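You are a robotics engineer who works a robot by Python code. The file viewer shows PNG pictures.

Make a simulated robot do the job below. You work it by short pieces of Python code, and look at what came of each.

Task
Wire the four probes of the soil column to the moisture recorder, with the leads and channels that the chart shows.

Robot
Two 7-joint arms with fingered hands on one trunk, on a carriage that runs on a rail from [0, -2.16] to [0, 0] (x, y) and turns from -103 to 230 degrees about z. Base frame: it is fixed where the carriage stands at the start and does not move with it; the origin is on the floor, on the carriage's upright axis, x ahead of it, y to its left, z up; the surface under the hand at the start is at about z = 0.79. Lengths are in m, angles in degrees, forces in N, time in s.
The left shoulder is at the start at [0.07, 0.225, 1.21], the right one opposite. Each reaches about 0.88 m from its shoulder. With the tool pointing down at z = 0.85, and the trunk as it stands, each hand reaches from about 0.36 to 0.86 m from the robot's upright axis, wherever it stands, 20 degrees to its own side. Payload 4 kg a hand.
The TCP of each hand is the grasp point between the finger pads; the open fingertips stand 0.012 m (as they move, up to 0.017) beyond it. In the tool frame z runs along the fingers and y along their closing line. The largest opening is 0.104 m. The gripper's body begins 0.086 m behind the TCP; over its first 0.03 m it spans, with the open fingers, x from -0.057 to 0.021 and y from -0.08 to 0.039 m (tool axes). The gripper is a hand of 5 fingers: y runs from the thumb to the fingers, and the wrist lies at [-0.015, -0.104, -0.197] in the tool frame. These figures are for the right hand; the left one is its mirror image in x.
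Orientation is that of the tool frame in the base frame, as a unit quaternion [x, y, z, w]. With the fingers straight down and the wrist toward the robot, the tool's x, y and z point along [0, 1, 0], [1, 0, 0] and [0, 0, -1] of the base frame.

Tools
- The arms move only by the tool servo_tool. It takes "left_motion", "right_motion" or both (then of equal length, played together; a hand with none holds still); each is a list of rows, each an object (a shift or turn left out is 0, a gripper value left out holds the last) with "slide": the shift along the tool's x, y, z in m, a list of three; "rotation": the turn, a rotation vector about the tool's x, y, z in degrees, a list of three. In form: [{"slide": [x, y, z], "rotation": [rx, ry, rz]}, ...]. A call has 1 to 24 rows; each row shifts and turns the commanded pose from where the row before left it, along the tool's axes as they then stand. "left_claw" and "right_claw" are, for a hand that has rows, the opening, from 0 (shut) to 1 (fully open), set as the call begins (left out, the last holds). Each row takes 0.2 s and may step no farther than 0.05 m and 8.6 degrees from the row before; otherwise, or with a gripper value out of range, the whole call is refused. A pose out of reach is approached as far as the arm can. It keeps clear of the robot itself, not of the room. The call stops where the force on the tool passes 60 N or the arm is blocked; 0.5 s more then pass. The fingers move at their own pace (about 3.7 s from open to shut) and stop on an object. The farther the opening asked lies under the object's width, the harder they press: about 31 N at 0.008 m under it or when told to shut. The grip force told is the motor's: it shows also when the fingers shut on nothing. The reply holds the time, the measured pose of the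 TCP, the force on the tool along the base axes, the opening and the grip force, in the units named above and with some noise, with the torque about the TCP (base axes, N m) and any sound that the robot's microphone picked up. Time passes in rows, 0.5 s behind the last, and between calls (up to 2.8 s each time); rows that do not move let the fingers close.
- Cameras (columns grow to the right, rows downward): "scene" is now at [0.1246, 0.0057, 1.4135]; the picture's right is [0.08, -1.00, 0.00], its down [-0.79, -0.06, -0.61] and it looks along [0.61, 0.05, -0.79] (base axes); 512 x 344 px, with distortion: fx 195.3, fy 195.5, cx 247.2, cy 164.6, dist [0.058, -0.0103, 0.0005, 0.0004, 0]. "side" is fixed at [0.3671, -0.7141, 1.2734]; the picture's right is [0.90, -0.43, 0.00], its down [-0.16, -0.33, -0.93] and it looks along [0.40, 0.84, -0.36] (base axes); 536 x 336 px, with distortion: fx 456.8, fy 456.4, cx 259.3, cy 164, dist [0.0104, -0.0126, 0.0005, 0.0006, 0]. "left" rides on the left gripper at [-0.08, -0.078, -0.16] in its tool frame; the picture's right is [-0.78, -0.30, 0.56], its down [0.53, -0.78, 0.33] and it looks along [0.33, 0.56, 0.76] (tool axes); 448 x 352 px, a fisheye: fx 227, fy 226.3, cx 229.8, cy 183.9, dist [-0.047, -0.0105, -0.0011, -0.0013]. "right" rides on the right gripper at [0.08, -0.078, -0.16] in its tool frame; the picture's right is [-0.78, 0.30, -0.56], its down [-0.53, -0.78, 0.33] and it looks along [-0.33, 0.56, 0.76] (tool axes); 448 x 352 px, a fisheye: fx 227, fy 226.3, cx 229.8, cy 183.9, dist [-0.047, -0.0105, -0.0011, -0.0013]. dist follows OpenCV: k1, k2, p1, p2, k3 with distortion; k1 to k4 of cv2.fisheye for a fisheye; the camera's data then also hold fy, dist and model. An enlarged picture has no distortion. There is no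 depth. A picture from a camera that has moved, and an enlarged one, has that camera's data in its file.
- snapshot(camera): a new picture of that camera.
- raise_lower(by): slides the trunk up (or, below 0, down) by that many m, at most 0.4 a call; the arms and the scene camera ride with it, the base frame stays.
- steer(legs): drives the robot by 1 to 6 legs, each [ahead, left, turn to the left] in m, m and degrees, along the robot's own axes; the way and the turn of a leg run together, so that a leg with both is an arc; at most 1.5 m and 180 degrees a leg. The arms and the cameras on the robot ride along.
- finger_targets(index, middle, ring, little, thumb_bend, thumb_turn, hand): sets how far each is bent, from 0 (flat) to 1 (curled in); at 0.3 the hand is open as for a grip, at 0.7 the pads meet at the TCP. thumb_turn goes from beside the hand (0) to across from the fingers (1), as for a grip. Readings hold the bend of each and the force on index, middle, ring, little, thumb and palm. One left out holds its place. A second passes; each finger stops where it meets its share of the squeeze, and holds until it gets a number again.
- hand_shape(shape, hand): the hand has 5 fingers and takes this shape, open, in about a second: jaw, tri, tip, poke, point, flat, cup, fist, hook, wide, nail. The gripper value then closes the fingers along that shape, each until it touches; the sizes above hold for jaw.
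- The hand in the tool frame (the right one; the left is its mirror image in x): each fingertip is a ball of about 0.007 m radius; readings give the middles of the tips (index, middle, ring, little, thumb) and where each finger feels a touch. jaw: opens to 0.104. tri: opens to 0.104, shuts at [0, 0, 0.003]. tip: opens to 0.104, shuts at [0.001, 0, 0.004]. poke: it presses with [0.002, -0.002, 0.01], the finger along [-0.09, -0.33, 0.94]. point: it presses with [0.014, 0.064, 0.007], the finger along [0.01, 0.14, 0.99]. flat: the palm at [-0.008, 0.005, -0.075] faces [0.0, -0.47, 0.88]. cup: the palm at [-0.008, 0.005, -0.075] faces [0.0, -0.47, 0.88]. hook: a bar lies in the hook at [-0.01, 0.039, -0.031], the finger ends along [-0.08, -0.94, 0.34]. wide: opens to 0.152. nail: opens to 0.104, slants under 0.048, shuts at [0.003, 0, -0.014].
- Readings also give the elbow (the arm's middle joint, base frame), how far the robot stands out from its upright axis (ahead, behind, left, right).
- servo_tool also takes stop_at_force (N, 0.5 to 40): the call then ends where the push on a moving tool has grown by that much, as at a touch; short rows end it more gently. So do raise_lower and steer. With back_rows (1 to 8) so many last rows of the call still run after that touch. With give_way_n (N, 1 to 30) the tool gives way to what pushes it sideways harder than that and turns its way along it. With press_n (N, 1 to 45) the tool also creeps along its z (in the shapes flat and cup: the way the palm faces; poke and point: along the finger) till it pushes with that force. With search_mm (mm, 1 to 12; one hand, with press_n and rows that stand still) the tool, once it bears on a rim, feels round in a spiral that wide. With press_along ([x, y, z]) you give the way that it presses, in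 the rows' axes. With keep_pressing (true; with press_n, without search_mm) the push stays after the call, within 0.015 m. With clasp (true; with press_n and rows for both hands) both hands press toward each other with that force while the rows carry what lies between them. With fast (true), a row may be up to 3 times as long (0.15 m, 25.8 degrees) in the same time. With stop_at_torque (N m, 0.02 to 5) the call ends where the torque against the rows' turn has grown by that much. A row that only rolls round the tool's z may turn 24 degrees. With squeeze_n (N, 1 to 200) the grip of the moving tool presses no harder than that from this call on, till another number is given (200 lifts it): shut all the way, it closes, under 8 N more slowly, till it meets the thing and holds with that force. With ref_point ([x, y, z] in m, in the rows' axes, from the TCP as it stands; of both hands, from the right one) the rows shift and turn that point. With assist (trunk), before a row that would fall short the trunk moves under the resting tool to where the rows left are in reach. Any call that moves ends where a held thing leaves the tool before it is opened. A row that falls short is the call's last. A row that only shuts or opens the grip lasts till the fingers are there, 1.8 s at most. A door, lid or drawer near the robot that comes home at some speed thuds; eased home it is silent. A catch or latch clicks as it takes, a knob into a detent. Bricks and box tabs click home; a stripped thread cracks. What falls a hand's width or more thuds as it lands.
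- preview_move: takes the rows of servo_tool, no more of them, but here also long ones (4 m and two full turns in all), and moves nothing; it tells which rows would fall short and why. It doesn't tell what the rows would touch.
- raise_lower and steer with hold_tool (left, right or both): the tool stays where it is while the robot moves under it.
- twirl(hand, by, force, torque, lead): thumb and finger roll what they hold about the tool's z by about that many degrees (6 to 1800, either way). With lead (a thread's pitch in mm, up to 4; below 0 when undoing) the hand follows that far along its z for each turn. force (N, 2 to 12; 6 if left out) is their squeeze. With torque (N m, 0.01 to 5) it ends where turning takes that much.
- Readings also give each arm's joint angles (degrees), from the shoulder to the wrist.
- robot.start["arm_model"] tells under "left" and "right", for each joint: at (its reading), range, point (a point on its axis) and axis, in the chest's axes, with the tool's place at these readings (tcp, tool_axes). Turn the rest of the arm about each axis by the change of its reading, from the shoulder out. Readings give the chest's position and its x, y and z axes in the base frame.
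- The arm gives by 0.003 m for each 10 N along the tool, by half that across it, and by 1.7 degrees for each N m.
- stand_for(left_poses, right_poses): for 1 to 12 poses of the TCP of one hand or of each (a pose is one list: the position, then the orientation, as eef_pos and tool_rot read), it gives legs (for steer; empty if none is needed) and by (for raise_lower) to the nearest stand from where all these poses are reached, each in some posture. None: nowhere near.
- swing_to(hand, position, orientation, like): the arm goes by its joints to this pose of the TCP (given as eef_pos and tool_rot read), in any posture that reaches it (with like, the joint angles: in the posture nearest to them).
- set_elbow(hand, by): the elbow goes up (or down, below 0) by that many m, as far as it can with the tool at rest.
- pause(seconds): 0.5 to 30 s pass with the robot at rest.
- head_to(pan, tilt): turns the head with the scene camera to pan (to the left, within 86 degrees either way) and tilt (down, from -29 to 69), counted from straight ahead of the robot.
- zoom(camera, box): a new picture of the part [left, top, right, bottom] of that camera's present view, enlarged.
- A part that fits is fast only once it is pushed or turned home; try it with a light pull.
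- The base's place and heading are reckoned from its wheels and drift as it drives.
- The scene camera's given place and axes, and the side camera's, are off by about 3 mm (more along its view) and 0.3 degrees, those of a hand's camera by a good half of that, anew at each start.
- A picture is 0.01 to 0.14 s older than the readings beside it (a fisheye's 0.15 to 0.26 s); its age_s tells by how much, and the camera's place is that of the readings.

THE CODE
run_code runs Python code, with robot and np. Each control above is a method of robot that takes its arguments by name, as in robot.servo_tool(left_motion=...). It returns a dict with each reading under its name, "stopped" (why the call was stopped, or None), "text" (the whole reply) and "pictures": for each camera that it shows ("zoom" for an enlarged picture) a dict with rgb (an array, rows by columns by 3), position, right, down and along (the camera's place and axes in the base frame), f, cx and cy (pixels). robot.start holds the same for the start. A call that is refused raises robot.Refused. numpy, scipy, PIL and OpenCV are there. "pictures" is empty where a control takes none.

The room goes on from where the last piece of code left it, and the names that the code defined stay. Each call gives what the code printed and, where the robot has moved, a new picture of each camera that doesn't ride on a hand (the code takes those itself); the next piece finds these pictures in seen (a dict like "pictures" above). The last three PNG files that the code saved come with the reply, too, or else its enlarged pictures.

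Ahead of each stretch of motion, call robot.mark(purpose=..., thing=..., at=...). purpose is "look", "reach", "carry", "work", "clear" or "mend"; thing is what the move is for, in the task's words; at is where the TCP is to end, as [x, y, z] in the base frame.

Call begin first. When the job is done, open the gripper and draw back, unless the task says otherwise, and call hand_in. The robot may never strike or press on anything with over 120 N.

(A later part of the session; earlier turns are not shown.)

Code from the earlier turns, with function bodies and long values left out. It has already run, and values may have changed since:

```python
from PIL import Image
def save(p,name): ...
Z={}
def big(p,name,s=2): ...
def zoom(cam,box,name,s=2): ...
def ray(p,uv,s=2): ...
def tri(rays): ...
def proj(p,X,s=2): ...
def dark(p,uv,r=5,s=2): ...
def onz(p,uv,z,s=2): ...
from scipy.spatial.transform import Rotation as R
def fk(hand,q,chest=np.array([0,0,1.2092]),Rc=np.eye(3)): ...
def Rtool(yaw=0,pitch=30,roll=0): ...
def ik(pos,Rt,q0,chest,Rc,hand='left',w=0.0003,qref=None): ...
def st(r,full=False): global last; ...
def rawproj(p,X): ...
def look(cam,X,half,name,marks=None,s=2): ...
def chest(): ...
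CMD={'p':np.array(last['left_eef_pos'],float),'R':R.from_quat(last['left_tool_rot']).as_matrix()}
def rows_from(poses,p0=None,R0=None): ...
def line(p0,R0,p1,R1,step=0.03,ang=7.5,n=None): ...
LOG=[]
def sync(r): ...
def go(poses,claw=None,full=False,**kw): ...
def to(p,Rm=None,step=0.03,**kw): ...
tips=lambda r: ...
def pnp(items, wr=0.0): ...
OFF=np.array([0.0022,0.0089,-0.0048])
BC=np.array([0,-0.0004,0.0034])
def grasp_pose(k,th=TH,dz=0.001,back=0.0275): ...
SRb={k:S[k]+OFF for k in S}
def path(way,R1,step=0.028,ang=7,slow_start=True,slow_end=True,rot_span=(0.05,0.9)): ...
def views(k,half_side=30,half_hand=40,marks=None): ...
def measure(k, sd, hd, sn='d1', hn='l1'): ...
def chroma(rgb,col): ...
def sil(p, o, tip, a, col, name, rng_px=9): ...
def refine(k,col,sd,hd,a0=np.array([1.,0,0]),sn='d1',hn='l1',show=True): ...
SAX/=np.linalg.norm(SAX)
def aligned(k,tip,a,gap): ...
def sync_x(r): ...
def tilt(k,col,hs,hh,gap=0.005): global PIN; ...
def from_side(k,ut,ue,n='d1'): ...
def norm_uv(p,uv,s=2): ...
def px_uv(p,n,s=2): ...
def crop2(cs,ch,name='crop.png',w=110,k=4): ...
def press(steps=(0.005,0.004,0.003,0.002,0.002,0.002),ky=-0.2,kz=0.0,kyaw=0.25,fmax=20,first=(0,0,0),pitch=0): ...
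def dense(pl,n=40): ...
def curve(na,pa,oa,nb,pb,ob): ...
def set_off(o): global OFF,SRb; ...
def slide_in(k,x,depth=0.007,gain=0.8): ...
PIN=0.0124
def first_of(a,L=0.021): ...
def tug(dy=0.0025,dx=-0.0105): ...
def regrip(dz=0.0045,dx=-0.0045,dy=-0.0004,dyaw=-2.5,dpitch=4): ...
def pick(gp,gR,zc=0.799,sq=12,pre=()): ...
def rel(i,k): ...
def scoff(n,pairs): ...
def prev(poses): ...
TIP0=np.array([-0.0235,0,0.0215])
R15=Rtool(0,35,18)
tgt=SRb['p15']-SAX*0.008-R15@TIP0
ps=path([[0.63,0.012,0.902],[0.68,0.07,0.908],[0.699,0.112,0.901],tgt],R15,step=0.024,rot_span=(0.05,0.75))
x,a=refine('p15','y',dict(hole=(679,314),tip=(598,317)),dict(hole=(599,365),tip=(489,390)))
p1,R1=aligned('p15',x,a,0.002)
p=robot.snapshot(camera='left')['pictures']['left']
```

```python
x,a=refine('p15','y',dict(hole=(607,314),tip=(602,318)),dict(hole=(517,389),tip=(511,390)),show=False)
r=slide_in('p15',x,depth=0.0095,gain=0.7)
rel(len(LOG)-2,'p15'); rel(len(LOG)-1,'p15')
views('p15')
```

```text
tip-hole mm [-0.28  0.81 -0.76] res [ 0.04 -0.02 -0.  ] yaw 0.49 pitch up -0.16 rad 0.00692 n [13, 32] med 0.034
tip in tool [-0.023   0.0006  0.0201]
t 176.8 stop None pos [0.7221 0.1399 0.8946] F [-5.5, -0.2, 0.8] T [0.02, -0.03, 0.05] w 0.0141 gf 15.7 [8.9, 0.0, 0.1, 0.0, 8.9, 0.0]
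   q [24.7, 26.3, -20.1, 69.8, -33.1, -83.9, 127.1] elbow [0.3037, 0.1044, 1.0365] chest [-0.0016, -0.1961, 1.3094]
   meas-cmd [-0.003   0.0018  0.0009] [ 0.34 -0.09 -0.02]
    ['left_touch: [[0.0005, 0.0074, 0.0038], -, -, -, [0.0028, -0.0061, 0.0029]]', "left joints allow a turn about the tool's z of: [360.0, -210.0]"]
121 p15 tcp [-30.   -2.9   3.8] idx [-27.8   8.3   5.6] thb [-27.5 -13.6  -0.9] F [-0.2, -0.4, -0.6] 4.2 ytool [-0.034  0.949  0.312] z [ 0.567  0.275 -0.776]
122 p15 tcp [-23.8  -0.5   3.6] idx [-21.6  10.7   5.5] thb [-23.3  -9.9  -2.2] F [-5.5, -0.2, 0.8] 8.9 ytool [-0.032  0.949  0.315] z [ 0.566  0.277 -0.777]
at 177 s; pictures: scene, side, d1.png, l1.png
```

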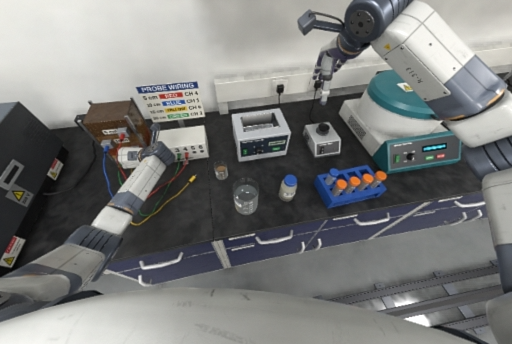

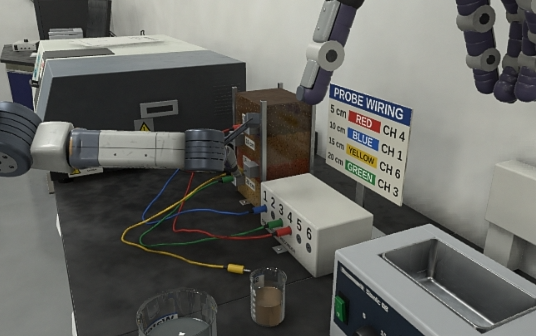

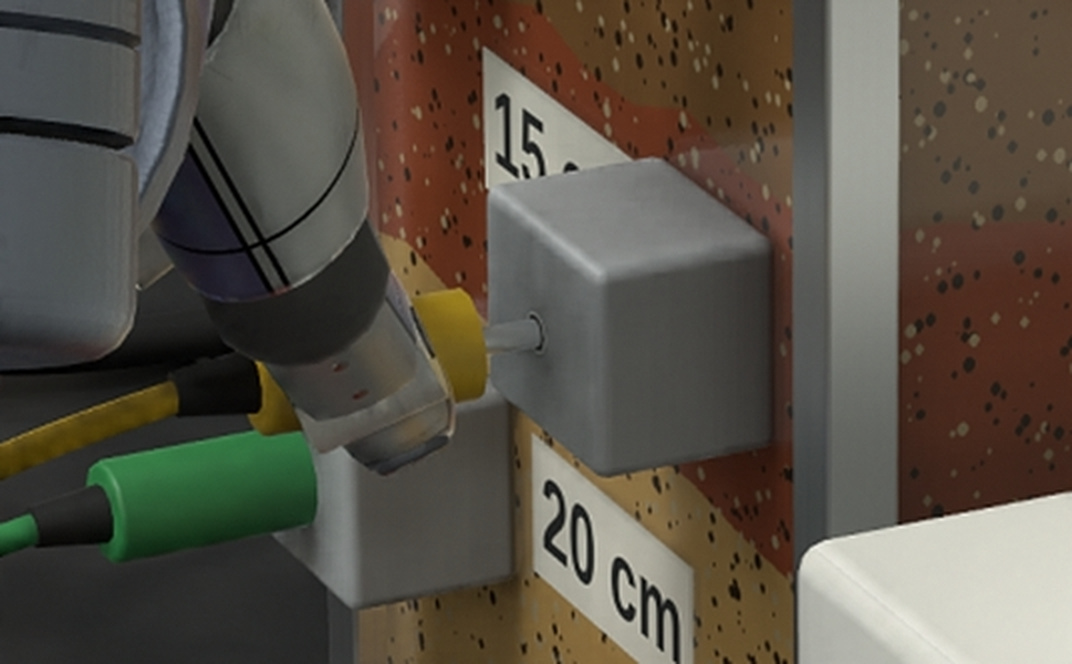

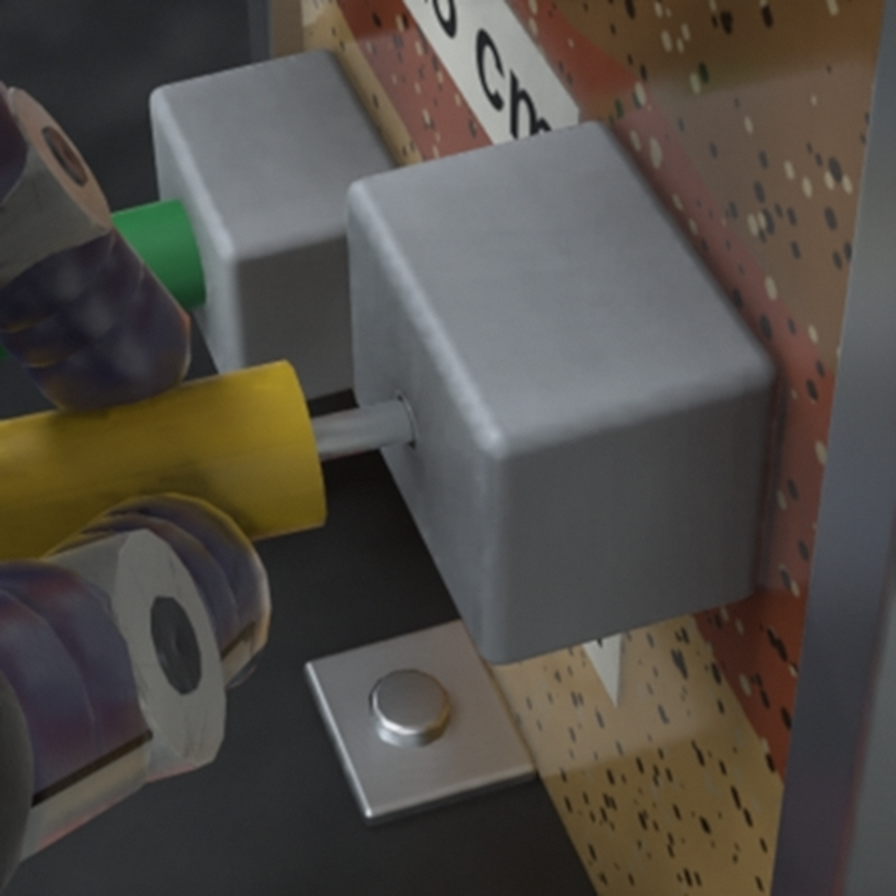

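```python
x,a=tilt('p15','y',(537,332),(405,421),gap=0.0085)
print(first_of(a))
```

```text
tip-hole mm [ 0.01  0.03 -0.03] res [ 0.  0. -0.] yaw -4.94 pitch up 1.25 rad 0.00687 n [14, 23] med 0.01
tip in tool [-0.0153  0.0007  0.0146]
(0, np.float64(-0.0018918910348274841), np.float64(0.0004595870352166494))
at 177 s; pictures: fit.png
```

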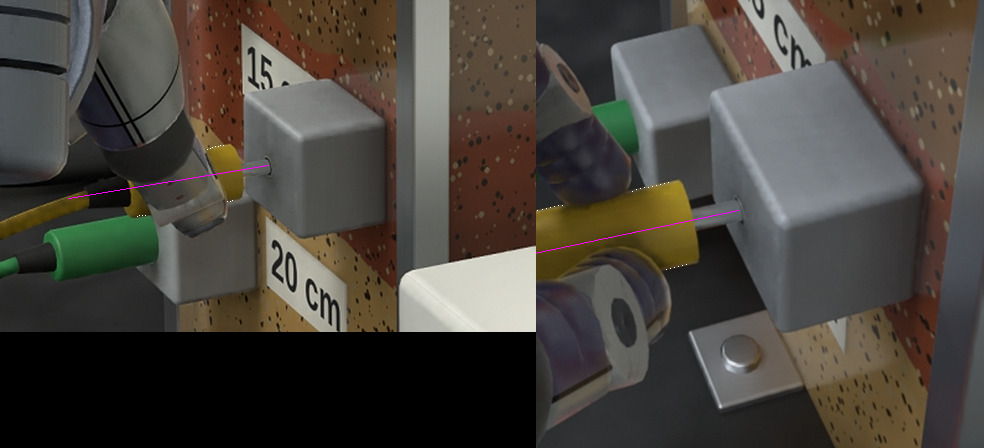

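```python
R1=R.from_euler('z',1.5,degrees=True).as_matrix()@CMD['R']; p1=CMD['p']+[0.0005,-0.0023,0.0004]
r=go([(p1,R1)]*2); rel(len(LOG)-1,'p15')
views('p15')
```

```text
t 177.7 stop None pos [0.7262 0.1373 0.9001] F [-1.2, -0.9, 3.9] T [0.08, 0.01, 0.04] w 0.0078 gf 5.0 [3.5, 0.0, 0.0, 0.1, 3.0, 0.0]
   q [26.0, 25.4, -19.9, 68.5, -33.6, -84.9, 127.5] elbow [0.3109, 0.0982, 1.039] chest [-0.0014, -0.1962, 1.3094]
   meas-cmd [0.0006 0.0015 0.006 ] [ 0.05 -0.41 -0.21]
    ['left_touch: [[0.0022, 0.0043, 0.0074], -, -, -, [0.0023, -0.002, 0.0052]]', "left joints allow a turn about the tool's z of: [140.0, -140.0]"]
123 p15 tcp [-19.7  -3.1   9.1] idx [-16.4   3.    9.5] thb [-20.1  -8.6   5.3] F [-1.2, -0.9, 3.9] 3.5 ytool [-0.056  0.949  0.309] z [ 0.564  0.286 -0.775]
at 178 s; pictures: scene, side, d1.png, l1.png
```

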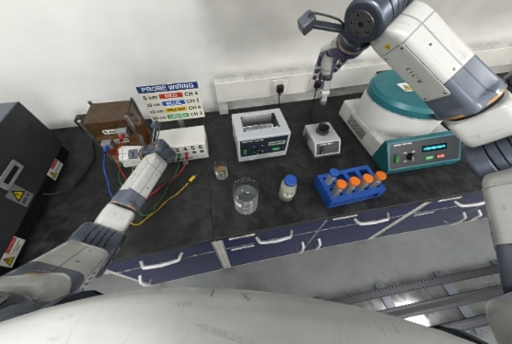

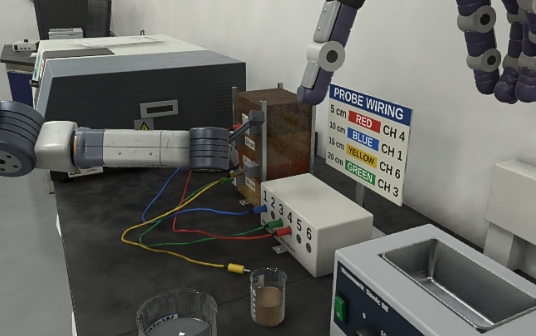

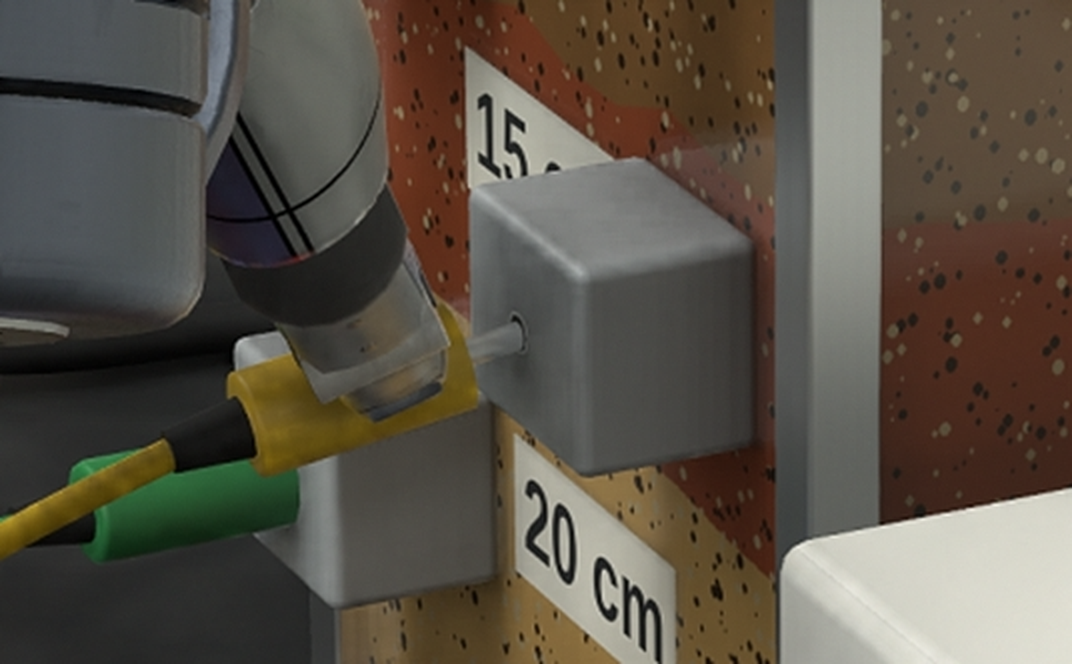

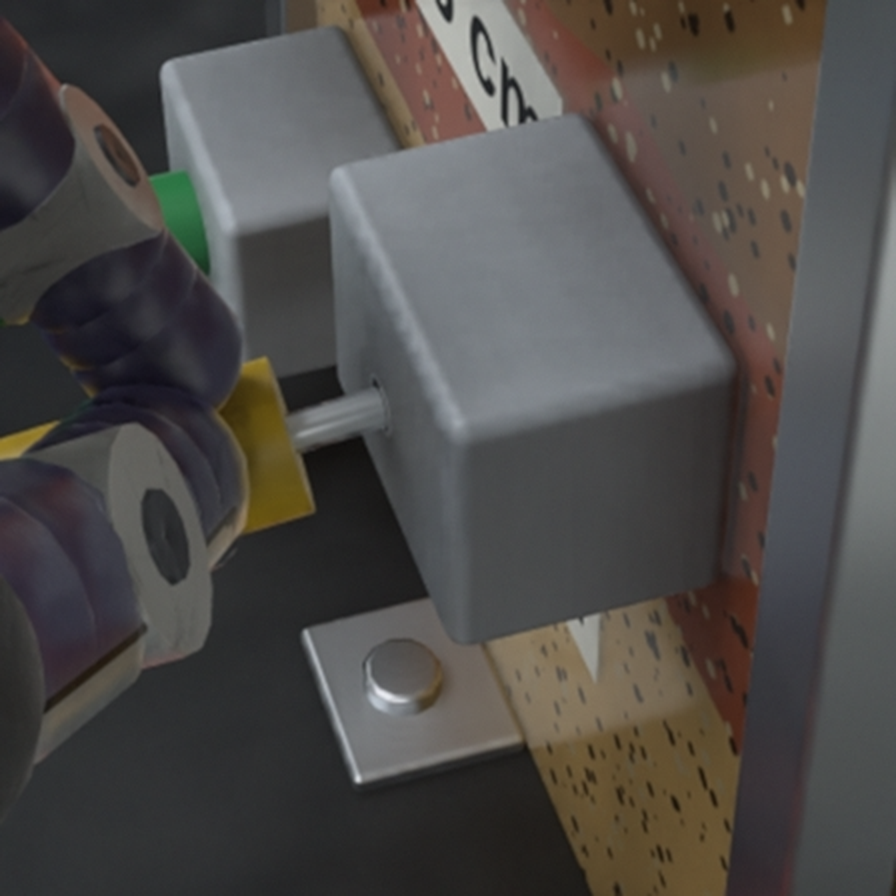

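```python
old=PIN; PIN=0.0085
x,a=refine('p15','y',dict(hole=(519,332),tip=(519,335)),dict(hole=(380,405),tip=(381,408)),a0=np.array([0.987,0.02,0.16]))
PIN=old
# direct: hole and strain-relief end in side view
C=SRb['p15']; o,d=ray(Z['d1'],(519,332)); o=C-d*((C-o-OFF)@d)
d2=ray(Z['d1'],(168,455))[1]
for yy in (-0.004,0,0.004):
    t=(C[1]+yy-o[1])/d2[1]; q=o+t*d2-C; print(yy,q,np.linalg.norm(q),np.degrees(np.arctan2(-q[2],-q[0])))
for i in range(4,18): rel(i,'p10')
for i in range(47,62): rel(i,'p20')
```

```text
tip-hole mm [ 0.04  0.   -0.41] res [ 0.03 -0.02 -0.01] yaw -6.57 pitch up 11.57 rad 0.00674 n [47, 14] med 0.015
tip in tool [-0.0143  0.0021  0.0154]
-0.004 [-0.0481 -0.004  -0.006 ] 0.04861960095986988 7.07279375575623
0 [-0.0465  0.     -0.0078] 0.047175123020646706 9.500998869337856
0.004 [-0.045   0.004  -0.0096] 0.04615846452696572 12.059713359776984
4 p10 tcp [-30.3   1.8   3.5] idx [-27.5  12.6   1.2] thb [-28.1  -8.8   1.4] F [0.0, 0.1, -0.1] 8.2 ytool [-0.065  0.998 -0.001] z [ 0.561  0.035 -0.827]
5 p10 tcp [-19.9   0.5   7.3] idx [-17.1  11.3   5. ] thb [-19.1  -9.9   4.8] F [-2.0, 0.5, 0.0] 17.5 ytool [-0.065  0.998 -0.001] z [ 0.558  0.035 -0.829]
6 p10 tcp [-7.9 -0.2 12. ] idx [-5.6  5.3 10.8] thb [-6.9 -4.9 11.2] F [-0.5, 2.2, 6.5] 0.1 ytool [-0.065  0.998  0.001] z [ 0.563  0.037 -0.826]
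7 p10 tcp [-20.5   0.1  -0.5] idx [-19.2  18.1  -3.5] thb [-17.4 -18.7  -2.7] F [0.1, 0.7, 1.3] 0.1 ytool [-0.064  0.998 -0.005] z [ 0.614  0.035 -0.789]
8 p10 tcp [-21.8   0.2   3.3] idx [-20.3  11.3   0.4] thb [-19.5  -9.1   0.8] F [1.0, -1.0, -0.1] 28.2 ytool [-0.065  0.998  0.001] z [ 0.556  0.037 -0.83 ]
9 p10 tcp [-21.2   1.1   4.2] idx [-19.7  12.2   1.2] thb [-20.7  -8.8   1.4] F [-5.1, -1.8, -0.6] 27.8 ytool [-0.067  0.998  0.001] z [ 0.554  0.038 -0.832]
10 p10 tcp [-20.7   1.3   4. ] idx [-19.2  12.4   1. ] thb [-20.7  -8.3   1.5] F [-8.4, -3.2, 0.2] 28.0 ytool [-0.067  0.998  0.001] z [ 0.554  0.038 -0.832]
11 p10 tcp [-20.7   1.4   4.2] idx [-19.2  12.5   1.2] thb [-19.3  -8.5   2.3] F [-10.2, -3.0, -0.8] 27.8 ytool [-0.069  0.998 -0.   ] z [ 0.554  0.038 -0.832]
12 p10 tcp [-19.2   2.    4.3] idx [-17.7  13.1   1.3] thb [-19.2  -8.1   2.1] F [-13.3, -2.7, 0.0] 27.1 ytool [-0.067  0.998  0.001] z [ 0.549  0.038 -0.835]
13 p10 tcp [-17.8  -0.2   4.3] idx [-16.4  10.9   1.3] thb [-17.6 -10.1   2.3] F [-12.5, 1.5, -0.3] 29.0 ytool [-0.071  0.997  0.001] z [ 0.552  0.041 -0.833]
14 p10 tcp [-14.7  -0.4   2.7] idx [-13.3  10.7  -0.2] thb [-12.6 -10.4   0.8] F [-12.9, 1.1, -0.5] 28.7 ytool [-0.069  0.998  0.002] z [ 0.551  0.04  -0.834]
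15 p10 tcp [-17.4  -1.5   3. ] idx [-15.8   9.6   0. ] thb [-14.  -11.8   1.6] F [2.3, -0.8, -1.6] 26.7 ytool [-0.061  0.998  0.   ] z [ 0.556  0.034 -0.83 ]
16 p10 tcp [-17.9   1.3   4.1] idx [-16.9  20.6   0.7] thb [-13.6 -18.5   2.5] F [-0.4, -1.2, 0.3] 0.0 ytool [-0.065  0.998  0.001] z [ 0.556  0.037 -0.83 ]
17 p10 tcp [ -78.4  -40.9 -106.4] idx [ -74.7  -23.  -109.4] thb [ -78.   -60.6 -108.6] F [0.5, -0.7, 0.3] 0.0 ytool [0.061 0.998 0.   ] z [ 0.57  -0.034 -0.821]
47 p20 tcp [-114.9  -48.8   45.8] idx [-109.1  -38.7   41.5] thb [-120.8  -58.8   42.9] F [-0.7, 0.2, 0.5] 4.6 ytool [ 0.499  0.867 -0.006] z [-0.184  0.099 -0.978]
48 p20 tcp [-33.9  -1.6   5.8] idx [-32.1  10.6   4.7] thb [-30.3 -12.4   2.4] F [0.2, 0.4, -0.3] 4.4 ytool [-0.125  0.984  0.13 ] z [ 0.607  0.179 -0.774]
49 p20 tcp [-34.   -1.4   5.3] idx [-31.9  10.8   4.2] thb [-30.8 -12.3   1.7] F [-0.4, -1.2, -0.1] 4.5 ytool [-0.094  0.986  0.139] z [ 0.587  0.168 -0.792]
50 p20 tcp [-25.4  -1.4   7. ] idx [-23.3  10.8   5.9] thb [-23.8 -12.1   2.5] F [-3.4, -0.3, -0.7] 6.1 ytool [-0.094  0.986  0.141] z [ 0.585  0.169 -0.793]
51 p20 tcp [-23.8  -1.    6.8] idx [-20.1   5.8   6.3] thb [-22.5  -5.3   4.5] F [-0.1, 0.2, 0.8] 0.0 ytool [-0.094  0.986  0.139] z [ 0.587  0.168 -0.792]
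52 p20 tcp [-24.   -1.1   6.9] idx [-22.4  17.    6.6] thb [-21.8 -19.1   2.8] F [-0.8, -0.6, 0.3] 0.1 ytool [-0.094  0.986  0.139] z [ 0.585  0.168 -0.794]
53 p20 tcp [-27.7   0.1  -3.9] idx [-26.1  18.2  -3.9] thb [-22.9 -17.9  -7.7] F [0.1, 1.0, 0.0] 0.0 ytool [-0.122  0.986  0.116] z [ 0.737  0.168 -0.655]
54 p20 tcp [-26.6   2.4  -4.1] idx [-23.3  13.1  -4.1] thb [-23.  -10.8  -7.9] F [0.2, 0.1, -0.6] 9.3 ytool [-0.122  0.986  0.116] z [ 0.737  0.168 -0.655]
55 p20 tcp [-22.6   2.   -0.2] idx [-20.3  12.7  -1.2] thb [-20.9  -9.4  -3.7] F [-3.2, 0.9, 0.3] 29.5 ytool [-0.107  0.986  0.125] z [ 0.674  0.164 -0.72 ]
56 p20 tcp [-19.3   0.7   1.1] idx [-17.3  11.5   0.1] thb [-19.1  -9.9  -3.7] F [-7.4, 1.9, -0.1] 29.7 ytool [-0.125  0.983  0.134] z [ 0.648  0.183 -0.739]
57 p20 tcp [-17.9  -0.1   0.1] idx [-16.1  11.6  -1. ] thb [-16.5  -9.4  -4.4] F [-12.5, 0.4, 0.3] 29.2 ytool [-0.153  0.979  0.136] z [ 0.643  0.203 -0.738]
58 p20 tcp [-14.2  -0.7   0.8] idx [-12.4  11.   -0.3] thb [-12.  -10.   -2.9] F [-10.6, 0.7, -1.0] 29.1 ytool [-0.155  0.978  0.137] z [ 0.638  0.206 -0.742]
59 p20 tcp [-13.9  -0.6   0.6] idx [-12.1  11.1  -0.6] thb [-11.7  -9.9  -3.1] F [-13.5, 0.9, 0.4] 29.2 ytool [-0.157  0.978  0.137] z [ 0.634  0.206 -0.745]
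60 p20 tcp [-17.    0.1  -0.9] idx [-14.6  11.7  -2.1] thb [-13.6  -9.9  -2.9] F [2.6, -1.4, -1.5] 27.3 ytool [-0.104  0.986  0.133] z [ 0.652  0.169 -0.739]
61 p20 tcp [-17.4   0.6  -0.7] idx [-17.7  18.5   0.2] thb [-12.7 -18.4  -4.4] F [0.3, -0.5, 0.3] 0.0 ytool [-0.108  0.985  0.134] z [ 0.653  0.172 -0.738]
at 178 s; pictures: fit.png
```

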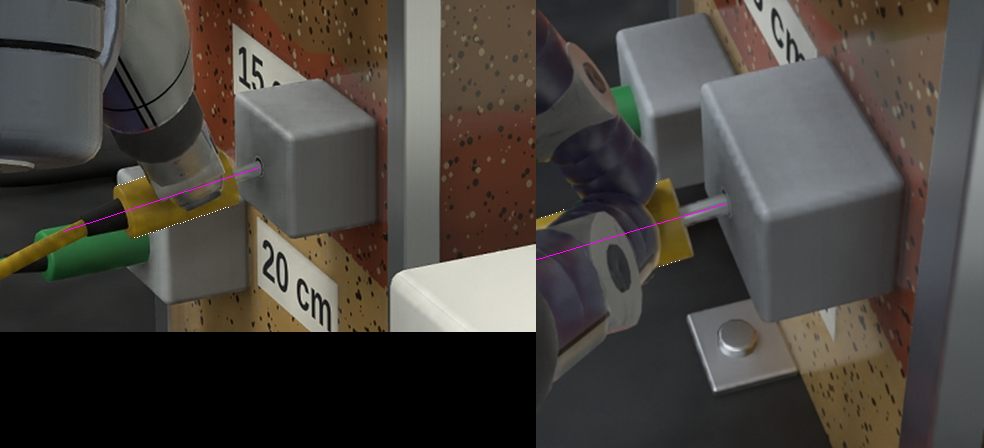

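```python
a=np.array([1,np.tan(np.radians(-5.5)),np.tan(np.radians(10.5))]); a/=np.linalg.norm(a)
v=np.cross(SAX,a); Rd=R.from_rotvec(v/np.linalg.norm(v)*np.arcsin(np.linalg.norm(v))).as_matrix()
Rg=Rd@Rtool(2,35,18)
mid=SRb['p15']-a*0.0245+[0,-0.0005,-0.0018]; pg=mid-Rg@BC-[0,0.0003,0.0005]
print(pg-SRb['p15'],CMD['p']-SRb['p15'])
robot.mark(purpose='mend',thing='yellow plug at the 15 cm probe',at=[float(v) for v in pg])
c=CMD['p'].copy(); R0=CMD['R']
c1=c+[-0.0005,0.001,0.002]
r=go([(c1,R0)]*4+line(c1,R0,pg,Rg,n=3)+[(pg,Rg)],claw=0.2); rel(len(LOG)-1,'p15')
views('p15')
```

```text
[-0.0264  0.0012 -0.0044] [-0.0203 -0.0046  0.0031]
t 179.8 stop None pos [0.7186 0.1426 0.888 ] F [0.2, 0.5, -0.3] T [0.0, 0.02, -0.02] w 0.0206 gf 0.1 [0.0, 0.0, 0.0, 0.0, 0.0, 0.0]
   q [17.8, 29.7, -21.7, 73.9, -37.4, -75.3, 139.1] elbow [0.2778, 0.1323, 1.0323] chest [-0.0012, -0.1967, 1.3104]
   meas-cmd [-0.0009  0.001   0.0014] [ 0.07 -0.04 -0.23]
    ["left joints allow a turn about the tool's z of: [180.0, -230.0]"]
124 p15 tcp [-27.3   2.2  -3. ] idx [-23.9  19.1  -1. ] thb [-25.5 -14.3 -10.9] F [0.2, 0.5, -0.3] 0.0 ytool [0.008 0.951 0.308] z [ 0.722  0.208 -0.66 ]
at 180 s; pictures: scene, side, d1.png, l1.png
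```

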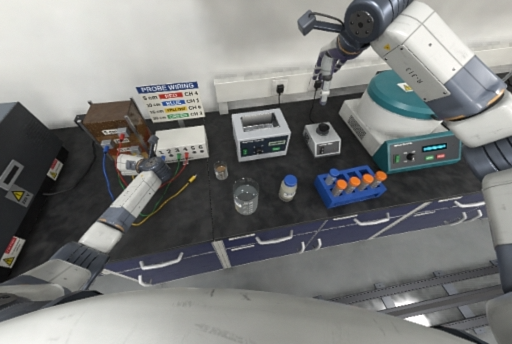

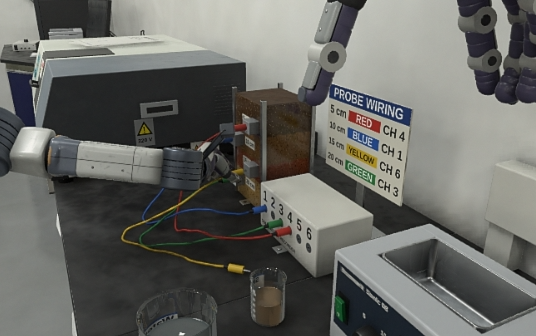

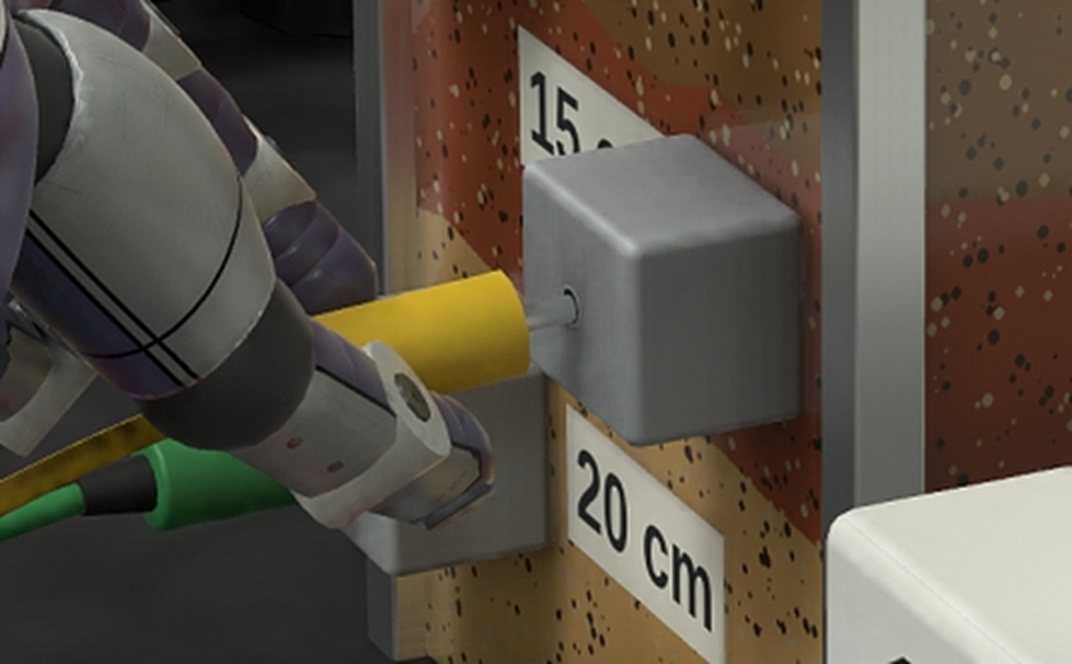

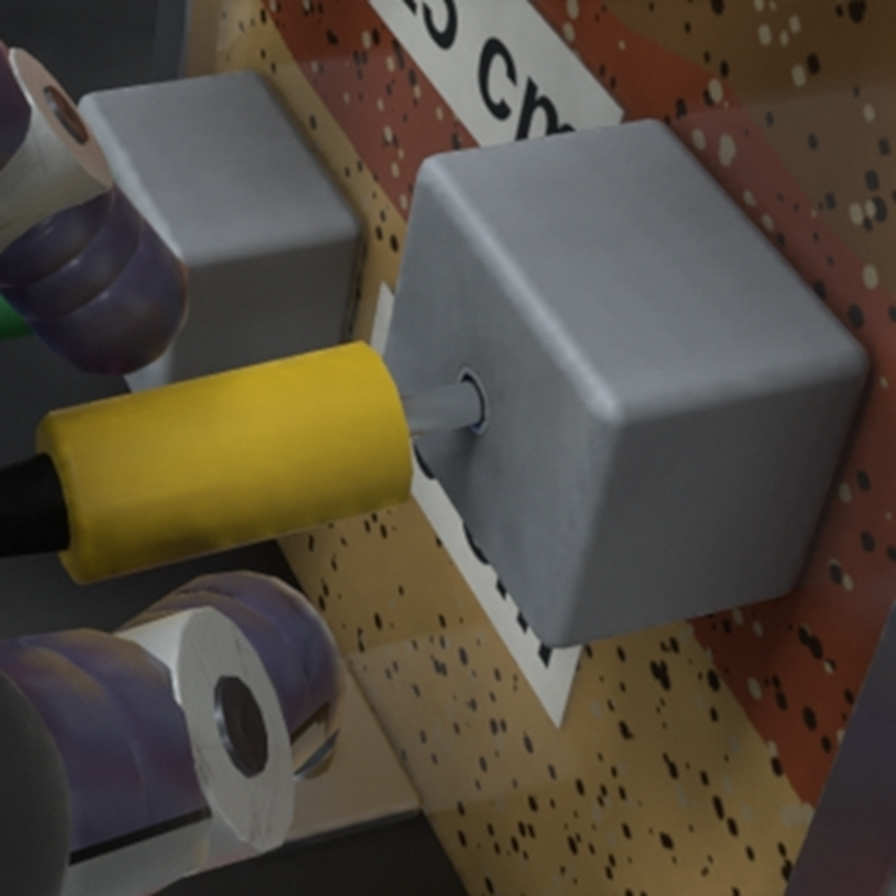

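```python
old=PIN; PIN=0.008
x,a=refine('p15','y',dict(hole=(571,305),tip=(571,306)),dict(hole=(473,403),tip=(473,405)),a0=np.array([0.995,-0.06,0.08]))
PIN=old
# local offset seen by the hand camera
o,d=ray(Z['l1'],(473,403)); C=SRb['p15']; print('hand ray miss',(o+d*((C-o)@d)-C)*1000,d)
print((-a*24.5).round(1))
```

```text
tip-hole mm [ 0.26  0.53 -0.41] res [ 0. -0.  0.] yaw -4.73 pitch up 6.67 rad 0.00683 n [47, 65] med 0.059
tip in tool [-0.0214  0.0007  0.0165]
hand ray miss [ 0.1345 -0.1896 -0.0862] [ 0.4332  0.6093 -0.6641]
[-24.3   2.   -2.8]
at 180 s; pictures: fit.png
```

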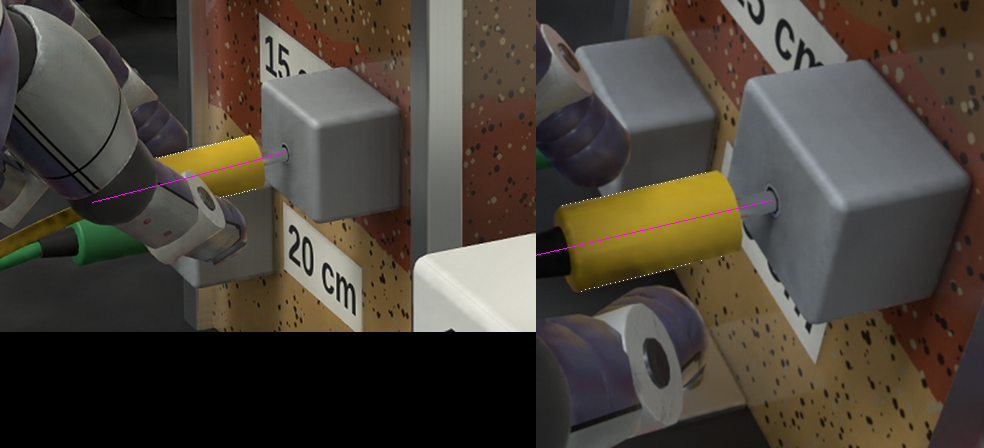

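```python
p=CMD['p']+[0.0005,-0.0002,0.0013]; R0=CMD['R']
r=go([(p,R0)]*3,claw=0,squeeze_n=200,full=True); rel(len(LOG)-1,'p15')
t=np.array(r['left_fingertips']); print('sep',t[0,1]-t[4,1])
if t[0,1]-t[4,1]>0.019:
    v=np.cross(a,SAX); Rd=R.from_rotvec(v/np.linalg.norm(v)*np.arcsin(np.linalg.norm(v))).as_matrix()
    C=SRb['p15']; p1=C+Rd@(p-C)+[0.001,0,0]; R1=Rd@R0; print(p1-p)
    robot.mark(purpose='work',thing='yellow plug into the 15 cm probe',at=[float(v) for v in p1+[0.008,0,0]])
    r=go(line(p,R0,p1,R1,n=3)+[(p1,R1)]); rel(len(LOG)-1,'p15')
views('p15')
```

```text
t 180.9 stop None pos [0.7202 0.1416 0.8879] F [-0.2, 0.5, -0.6] T [0.02, -0.02, 0.02] w 0.0086 gf 27.8 [19.2, 0.0, 0.0, 0.1, 19.3, 0.0]
   q [18.0, 29.7, -21.7, 73.8, -37.3, -75.3, 139.0] elbow [0.274, 0.132, 1.0329] chest [-0.0011, -0.1964, 1.3104]
   tips [[-0.0005, 0.009, 0.0038], [0.0092, -0.0035, -0.0485], [0.0246, -0.0074, -0.0569], [0.0357, -0.0074, -0.0644], [-0.0003, -0.0127, 0.0036]] [0.68, 0.94, 0.96, 0.98, 0.66, 1.0]
   meas-cmd [ 0.0002  0.0002 -0.    ] [ 0.03 -0.06 -0.12]
    ['left_mean force: [-0.34, -0.54, 0.0]', 'left_touch: [[-0.0021, 0.0053, 0.003], -, -, -, [-0.0012, -0.008, 0.0017]]', 'right_mean force: [0.3, 0.02, 0.14]', "left joints allow a turn about the tool's z of: [180.0, -230.0]"]
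125 p15 tcp [-25.7   1.2  -3.1] idx [-22.6  10.4  -2.5] thb [-23.  -10.2  -9.2] F [-0.2, 0.5, -0.6] 19.2 ytool [0.006 0.951 0.308] z [ 0.722  0.209 -0.66 ]
sep 0.021699999999999997
[ 0.0008 -0.0022  0.003 ]
t 182.4 stop None pos [0.7199 0.1408 0.892 ] F [-1.0, -0.1, -0.2] T [0.0, -0.06, 0.02] w 0.0048 gf 13.9 [16.1, 0.1, 0.1, 0.0, 16.5, 0.0]
   q [22.3, 27.2, -20.6, 71.4, -34.4, -81.9, 131.9] elbow [0.2954, 0.1129, 1.0315] chest [-0.0014, -0.1963, 1.3104]
   meas-cmd [-0.0009  0.0017  0.0011] [-0.15 -0.32 -0.12]
    ['left_touch: [[-0.0022, 0.0054, 0.0032], -, -, -, [-0.0002, -0.0082, 0.0024]]', "left joints allow a turn about the tool's z of: [360.0, -220.0]"]
126 p15 tcp [-26.    0.4   1. ] idx [-23.6   9.9   1.3] thb [-24.5 -10.9  -5.8] F [-1.0, -0.1, -0.2] 16.1 ytool [-0.041  0.951  0.306] z [ 0.623  0.264 -0.737]
at 182 s; pictures: scene, side, d1.png, l1.png
```

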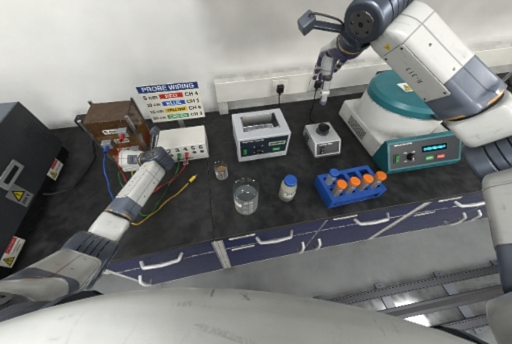

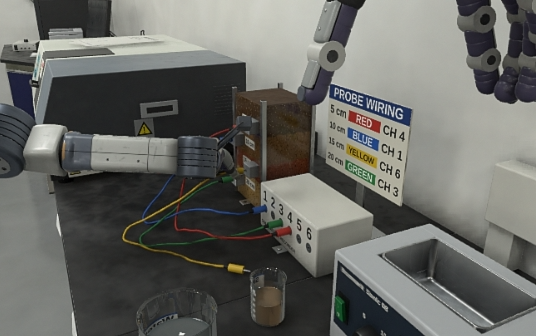

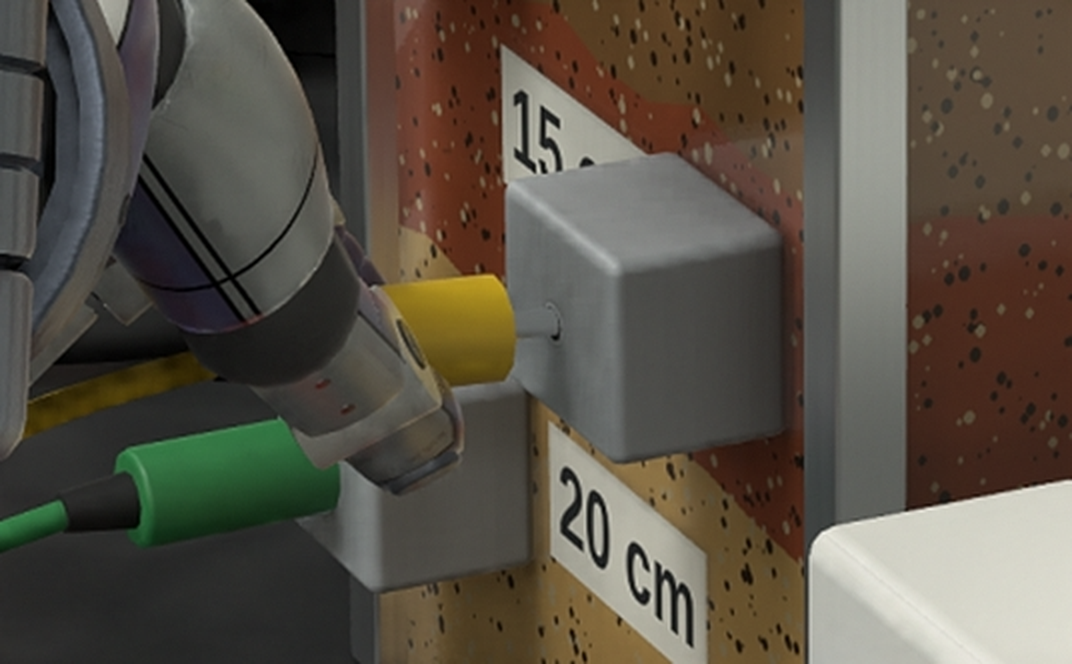

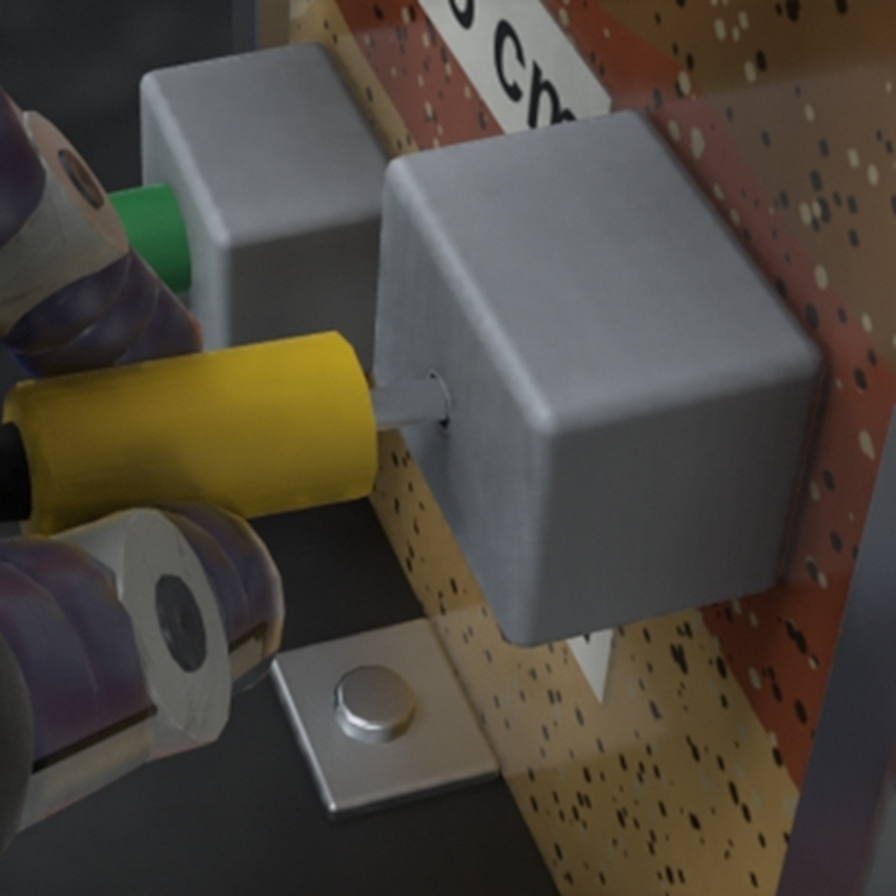

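```python
x,a=tilt('p15','y',(554,322),(439,399),gap=0.007)
print(first_of(a))
for i in (54,55,56,70,86,107,125,126): l=LOG[i]; print(i,l['left_gripper_width'],l['left_finger_force'],l['left_finger forces'],l['left_bend'],[s for s in l['text'].split('\n') if 'left_touch' in s])
```

```text
tip-hole mm [-0.01  0.    0.06] res [0. 0. 0.] yaw -0.59 pitch up -3.94 rad 0.00679 n [30, 47] med 0.032
tip in tool [-0.0196  0.0002  0.0158]
(0, np.float64(-0.00030068119267177357), np.float64(-0.001442329182609994))
54 0.0082 10.0 [9.3, 0.1, 0.0, 0.0, 9.0, 0.0] [0.66, 0.95, 0.98, 0.99, 0.66, 1.0] ['left_touch: [[-0.0024, 0.0059, 0.0047], -, -, -, [-0.0012, -0.0079, 0.0033]]']
55 0.0048 31.2 [29.5, 0.1, 0.0, 0.0, 29.4, 0.0] [0.67, 1.0, 1.0, 1.0, 0.66, 1.0] ['left_touch: [[-0.0009, 0.0065, 0.004], -, -, -, [0.001, -0.007, 0.0022]]']
56 0.0051 30.8 [29.7, 0.0, 0.0, 0.1, 28.3, 0.0] [0.66, 1.0, 1.0, 1.0, 0.66, 1.0] ['left_touch: [[-0.0001, 0.0074, 0.004], -, -, -, [0.0014, -0.0069, 0.0031]]']
70 0.0094 31.1 [28.2, 0.0, 0.1, 0.1, 27.4, 0.0] [0.66, 0.99, 1.0, 1.0, 0.66, 1.0] ['left_touch: [[-0.001, 0.008, 0.0037], -, -, -, [-0.0005, -0.0059, 0.0033]]']
86 0.0056 31.4 [28.8, 0.0, 0.1, 0.0, 27.3, 0.0] [0.66, 0.99, 1.0, 1.0, 0.66, 1.0] ['left_touch: [[-0.0019, 0.0079, 0.0027], -, -, -, [-0.0007, -0.0046, 0.0011]]']
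107 0.0052 31.2 [29.7, 0.0, 0.0, 0.0, 28.7, 0.0] [0.65, 0.99, 1.0, 1.0, 0.68, 1.0] ['left_touch: [[-0.0002, 0.0071, 0.0033], -, -, -, [0.0, -0.0048, 0.0029]]']
125 0.0086 27.8 [19.2, 0.0, 0.0, 0.1, 19.3, 0.0] [0.68, 0.94, 0.96, 0.98, 0.66, 1.0] ['left_touch: [[-0.0021, 0.0053, 0.003], -, -, -, [-0.0012, -0.008, 0.0017]]']
126 0.0048 13.9 [16.1, 0.1, 0.1, 0.0, 16.5, 0.0] [0.67, 1.0, 1.0, 1.0, 0.67, 1.0] ['left_touch: [[-0.0022, 0.0054, 0.0032], -, -, -, [-0.0002, -0.0082, 0.0024]]']
at 182 s; pictures: fit.png
```

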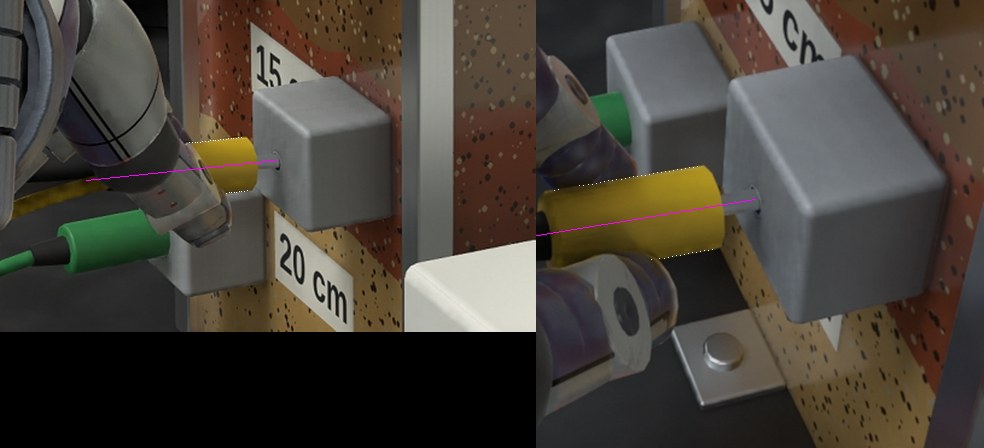

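```python
R1=R.from_euler('zy',[0.5,-2],degrees=True).as_matrix()@CMD['R']; p1=CMD['p']+[0.003,-0.0009,-0.0018]
r=go([(p1,R1)]*2,claw=0,squeeze_n=200); rel(len(LOG)-1,'p15')
t=np.array(r['left_fingertips']); print('sep',t[0,1]-t[4,1])
if r['left_finger forces'][0]>22 and t[0,1]-t[4,1]>0.019:
    ok,mv=press(steps=(0.004,0.003,0.003,0.002,0.002,0.002),ky=-0.18,kz=-0.05,kyaw=0.2)
    if ok: r=go([(CMD['p']+[0.0017,-0.0002,0],CMD['R'])])
    rel(len(LOG)-1,'p15')
views('p15')
```

```text
t 183.3 stop None pos [0.7222 0.1402 0.8906] F [-1.6, 0.2, 0.1] T [-0.02, -0.01, 0.02] w 0.0043 gf 31.0 [23.7, 0.1, 0.0, 0.1, 23.0, 0.2]
   q [22.6, 26.6, -20.9, 70.1, -36.0, -81.5, 134.1] elbow [0.2955, 0.1109, 1.0336] chest [-0.0012, -0.1961, 1.3101]
   meas-cmd [-0.0016  0.002   0.0015] [ 0.15  0.11 -0.17]
    ['left_touch: [[-0.0018, 0.0064, 0.0028], -, -, -, [0.0007, -0.007, 0.0017]]', "left joints allow a turn about the tool's z of: [360.0, -230.0]"]
127 p15 tcp [-23.7  -0.2  -0.4] idx [-21.4   9.3  -0. ] thb [-21.9 -10.3  -6.3] F [-1.6, 0.2, 0.1] 23.7 ytool [-0.057  0.949  0.309] z [ 0.641  0.273 -0.718]
sep 0.020499999999999997
t 184.0 stop None pos [0.7242 0.1388 0.8895] F [-6.9, 1.9, -0.8] T [0.02, -0.01, 0.07] w 0.0036 gf 31.8 [28.3, 0.0, 0.1, 0.1, 27.0, 0.1]
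   q [23.7, 25.8, -21.0, 68.2, -36.7, -81.7, 134.9] elbow [0.3018, 0.1017, 1.0322] chest [-0.0008, -0.1951, 1.3108]
   meas-cmd [-0.0036  0.0013  0.0006] [ 0.11 -0.16  0.09]
    ['left_touch: [[-0.0016, 0.0072, 0.0031], -, -, -, [0.0009, -0.0057, 0.0012]]', "left joints allow a turn about the tool's z of: [360.0, -220.0]"]
   sep 0.0213 [-0.0007  0.0111  0.0045] [ 0.0021 -0.0102  0.002 ]
t 184.7 stop None pos [0.7258 0.1402 0.8895] F [-9.6, 1.5, 0.2] T [0.02, -0.03, 0.11] w 0.0036 gf 31.2 [27.7, 0.0, 0.0, 0.0, 26.4, 0.0]
   q [24.8, 25.0, -21.0, 66.4, -37.1, -82.4, 135.3] elbow [0.3034, 0.0942, 1.0353] chest [-0.0013, -0.1952, 1.3108]
   meas-cmd [-0.005   0.0027  0.001 ] [ 0.18 -0.07  0.51]
    ['left_touch: [[-0.0006, 0.0068, 0.0041], -, -, -, [0.0004, -0.0051, 0.0008]]', "left joints allow a turn about the tool's z of: [360.0, -220.0]"]
   sep 0.0196 [-0.0011  0.0102  0.0054] [ 0.0028 -0.0094  0.0012]
t 185.4 stop None pos [0.7287 0.1404 0.8891] F [-9.6, 0.9, -0.4] T [0.0, -0.03, 0.04] w 0.0036 gf 30.8 [27.7, 0.0, 0.1, 0.0, 27.1, 0.0]
   q [26.1, 24.2, -21.0, 64.5, -37.7, -82.7, 135.9] elbow [0.3108, 0.0884, 1.0382] chest [-0.0008, -0.1953, 1.3108]
   meas-cmd [-0.0051  0.0029  0.0006] [ 0.3  -0.11  0.13]
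    ['left_touch: [[-0.0012, 0.0062, 0.0041], -, -, -, [0.0013, -0.0043, 0.0009]]', "left joints allow a turn about the tool's z of: [360.0, -220.0]", 'heard: snap']
   sep 0.0191 [-0.0011  0.0097  0.0049] [ 0.0028 -0.0094  0.0012]
snapped True moved [ 0.01   -0.0008 -0.0007]
t 185.9 stop None pos [0.7311 0.1388 0.8894] F [-10.4, 1.8, -1.0] T [-0.01, -0.03, 0.05] w 0.0036 gf 31.6 [27.9, 0.1, 0.0, 0.1, 27.2, 0.0]
   q [26.4, 24.1, -21.0, 64.1, -37.8, -82.6, 135.9] elbow [0.3112, 0.0903, 1.0385] chest [-0.0011, -0.195, 1.3108]
   meas-cmd [-0.0044  0.0015  0.0009] [ 0.3  -0.11  0.13]
    ['left_touch: [[-0.0012, 0.007, 0.0027], -, -, -, [0.0011, -0.0048, 0.0013]]', "left joints allow a turn about the tool's z of: [360.0, -220.0]"]
131 p15 tcp [-14.8  -1.6  -1.6] idx [-11.7   9.2  -1.1] thb [-15.1  -9.8  -7.1] F [-10.4, 1.8, -1.0] 27.9 ytool [-0.118  0.943  0.312] z [ 0.625  0.314 -0.714]
at 186 s; pictures: scene, side, d1.png, l1.png
```

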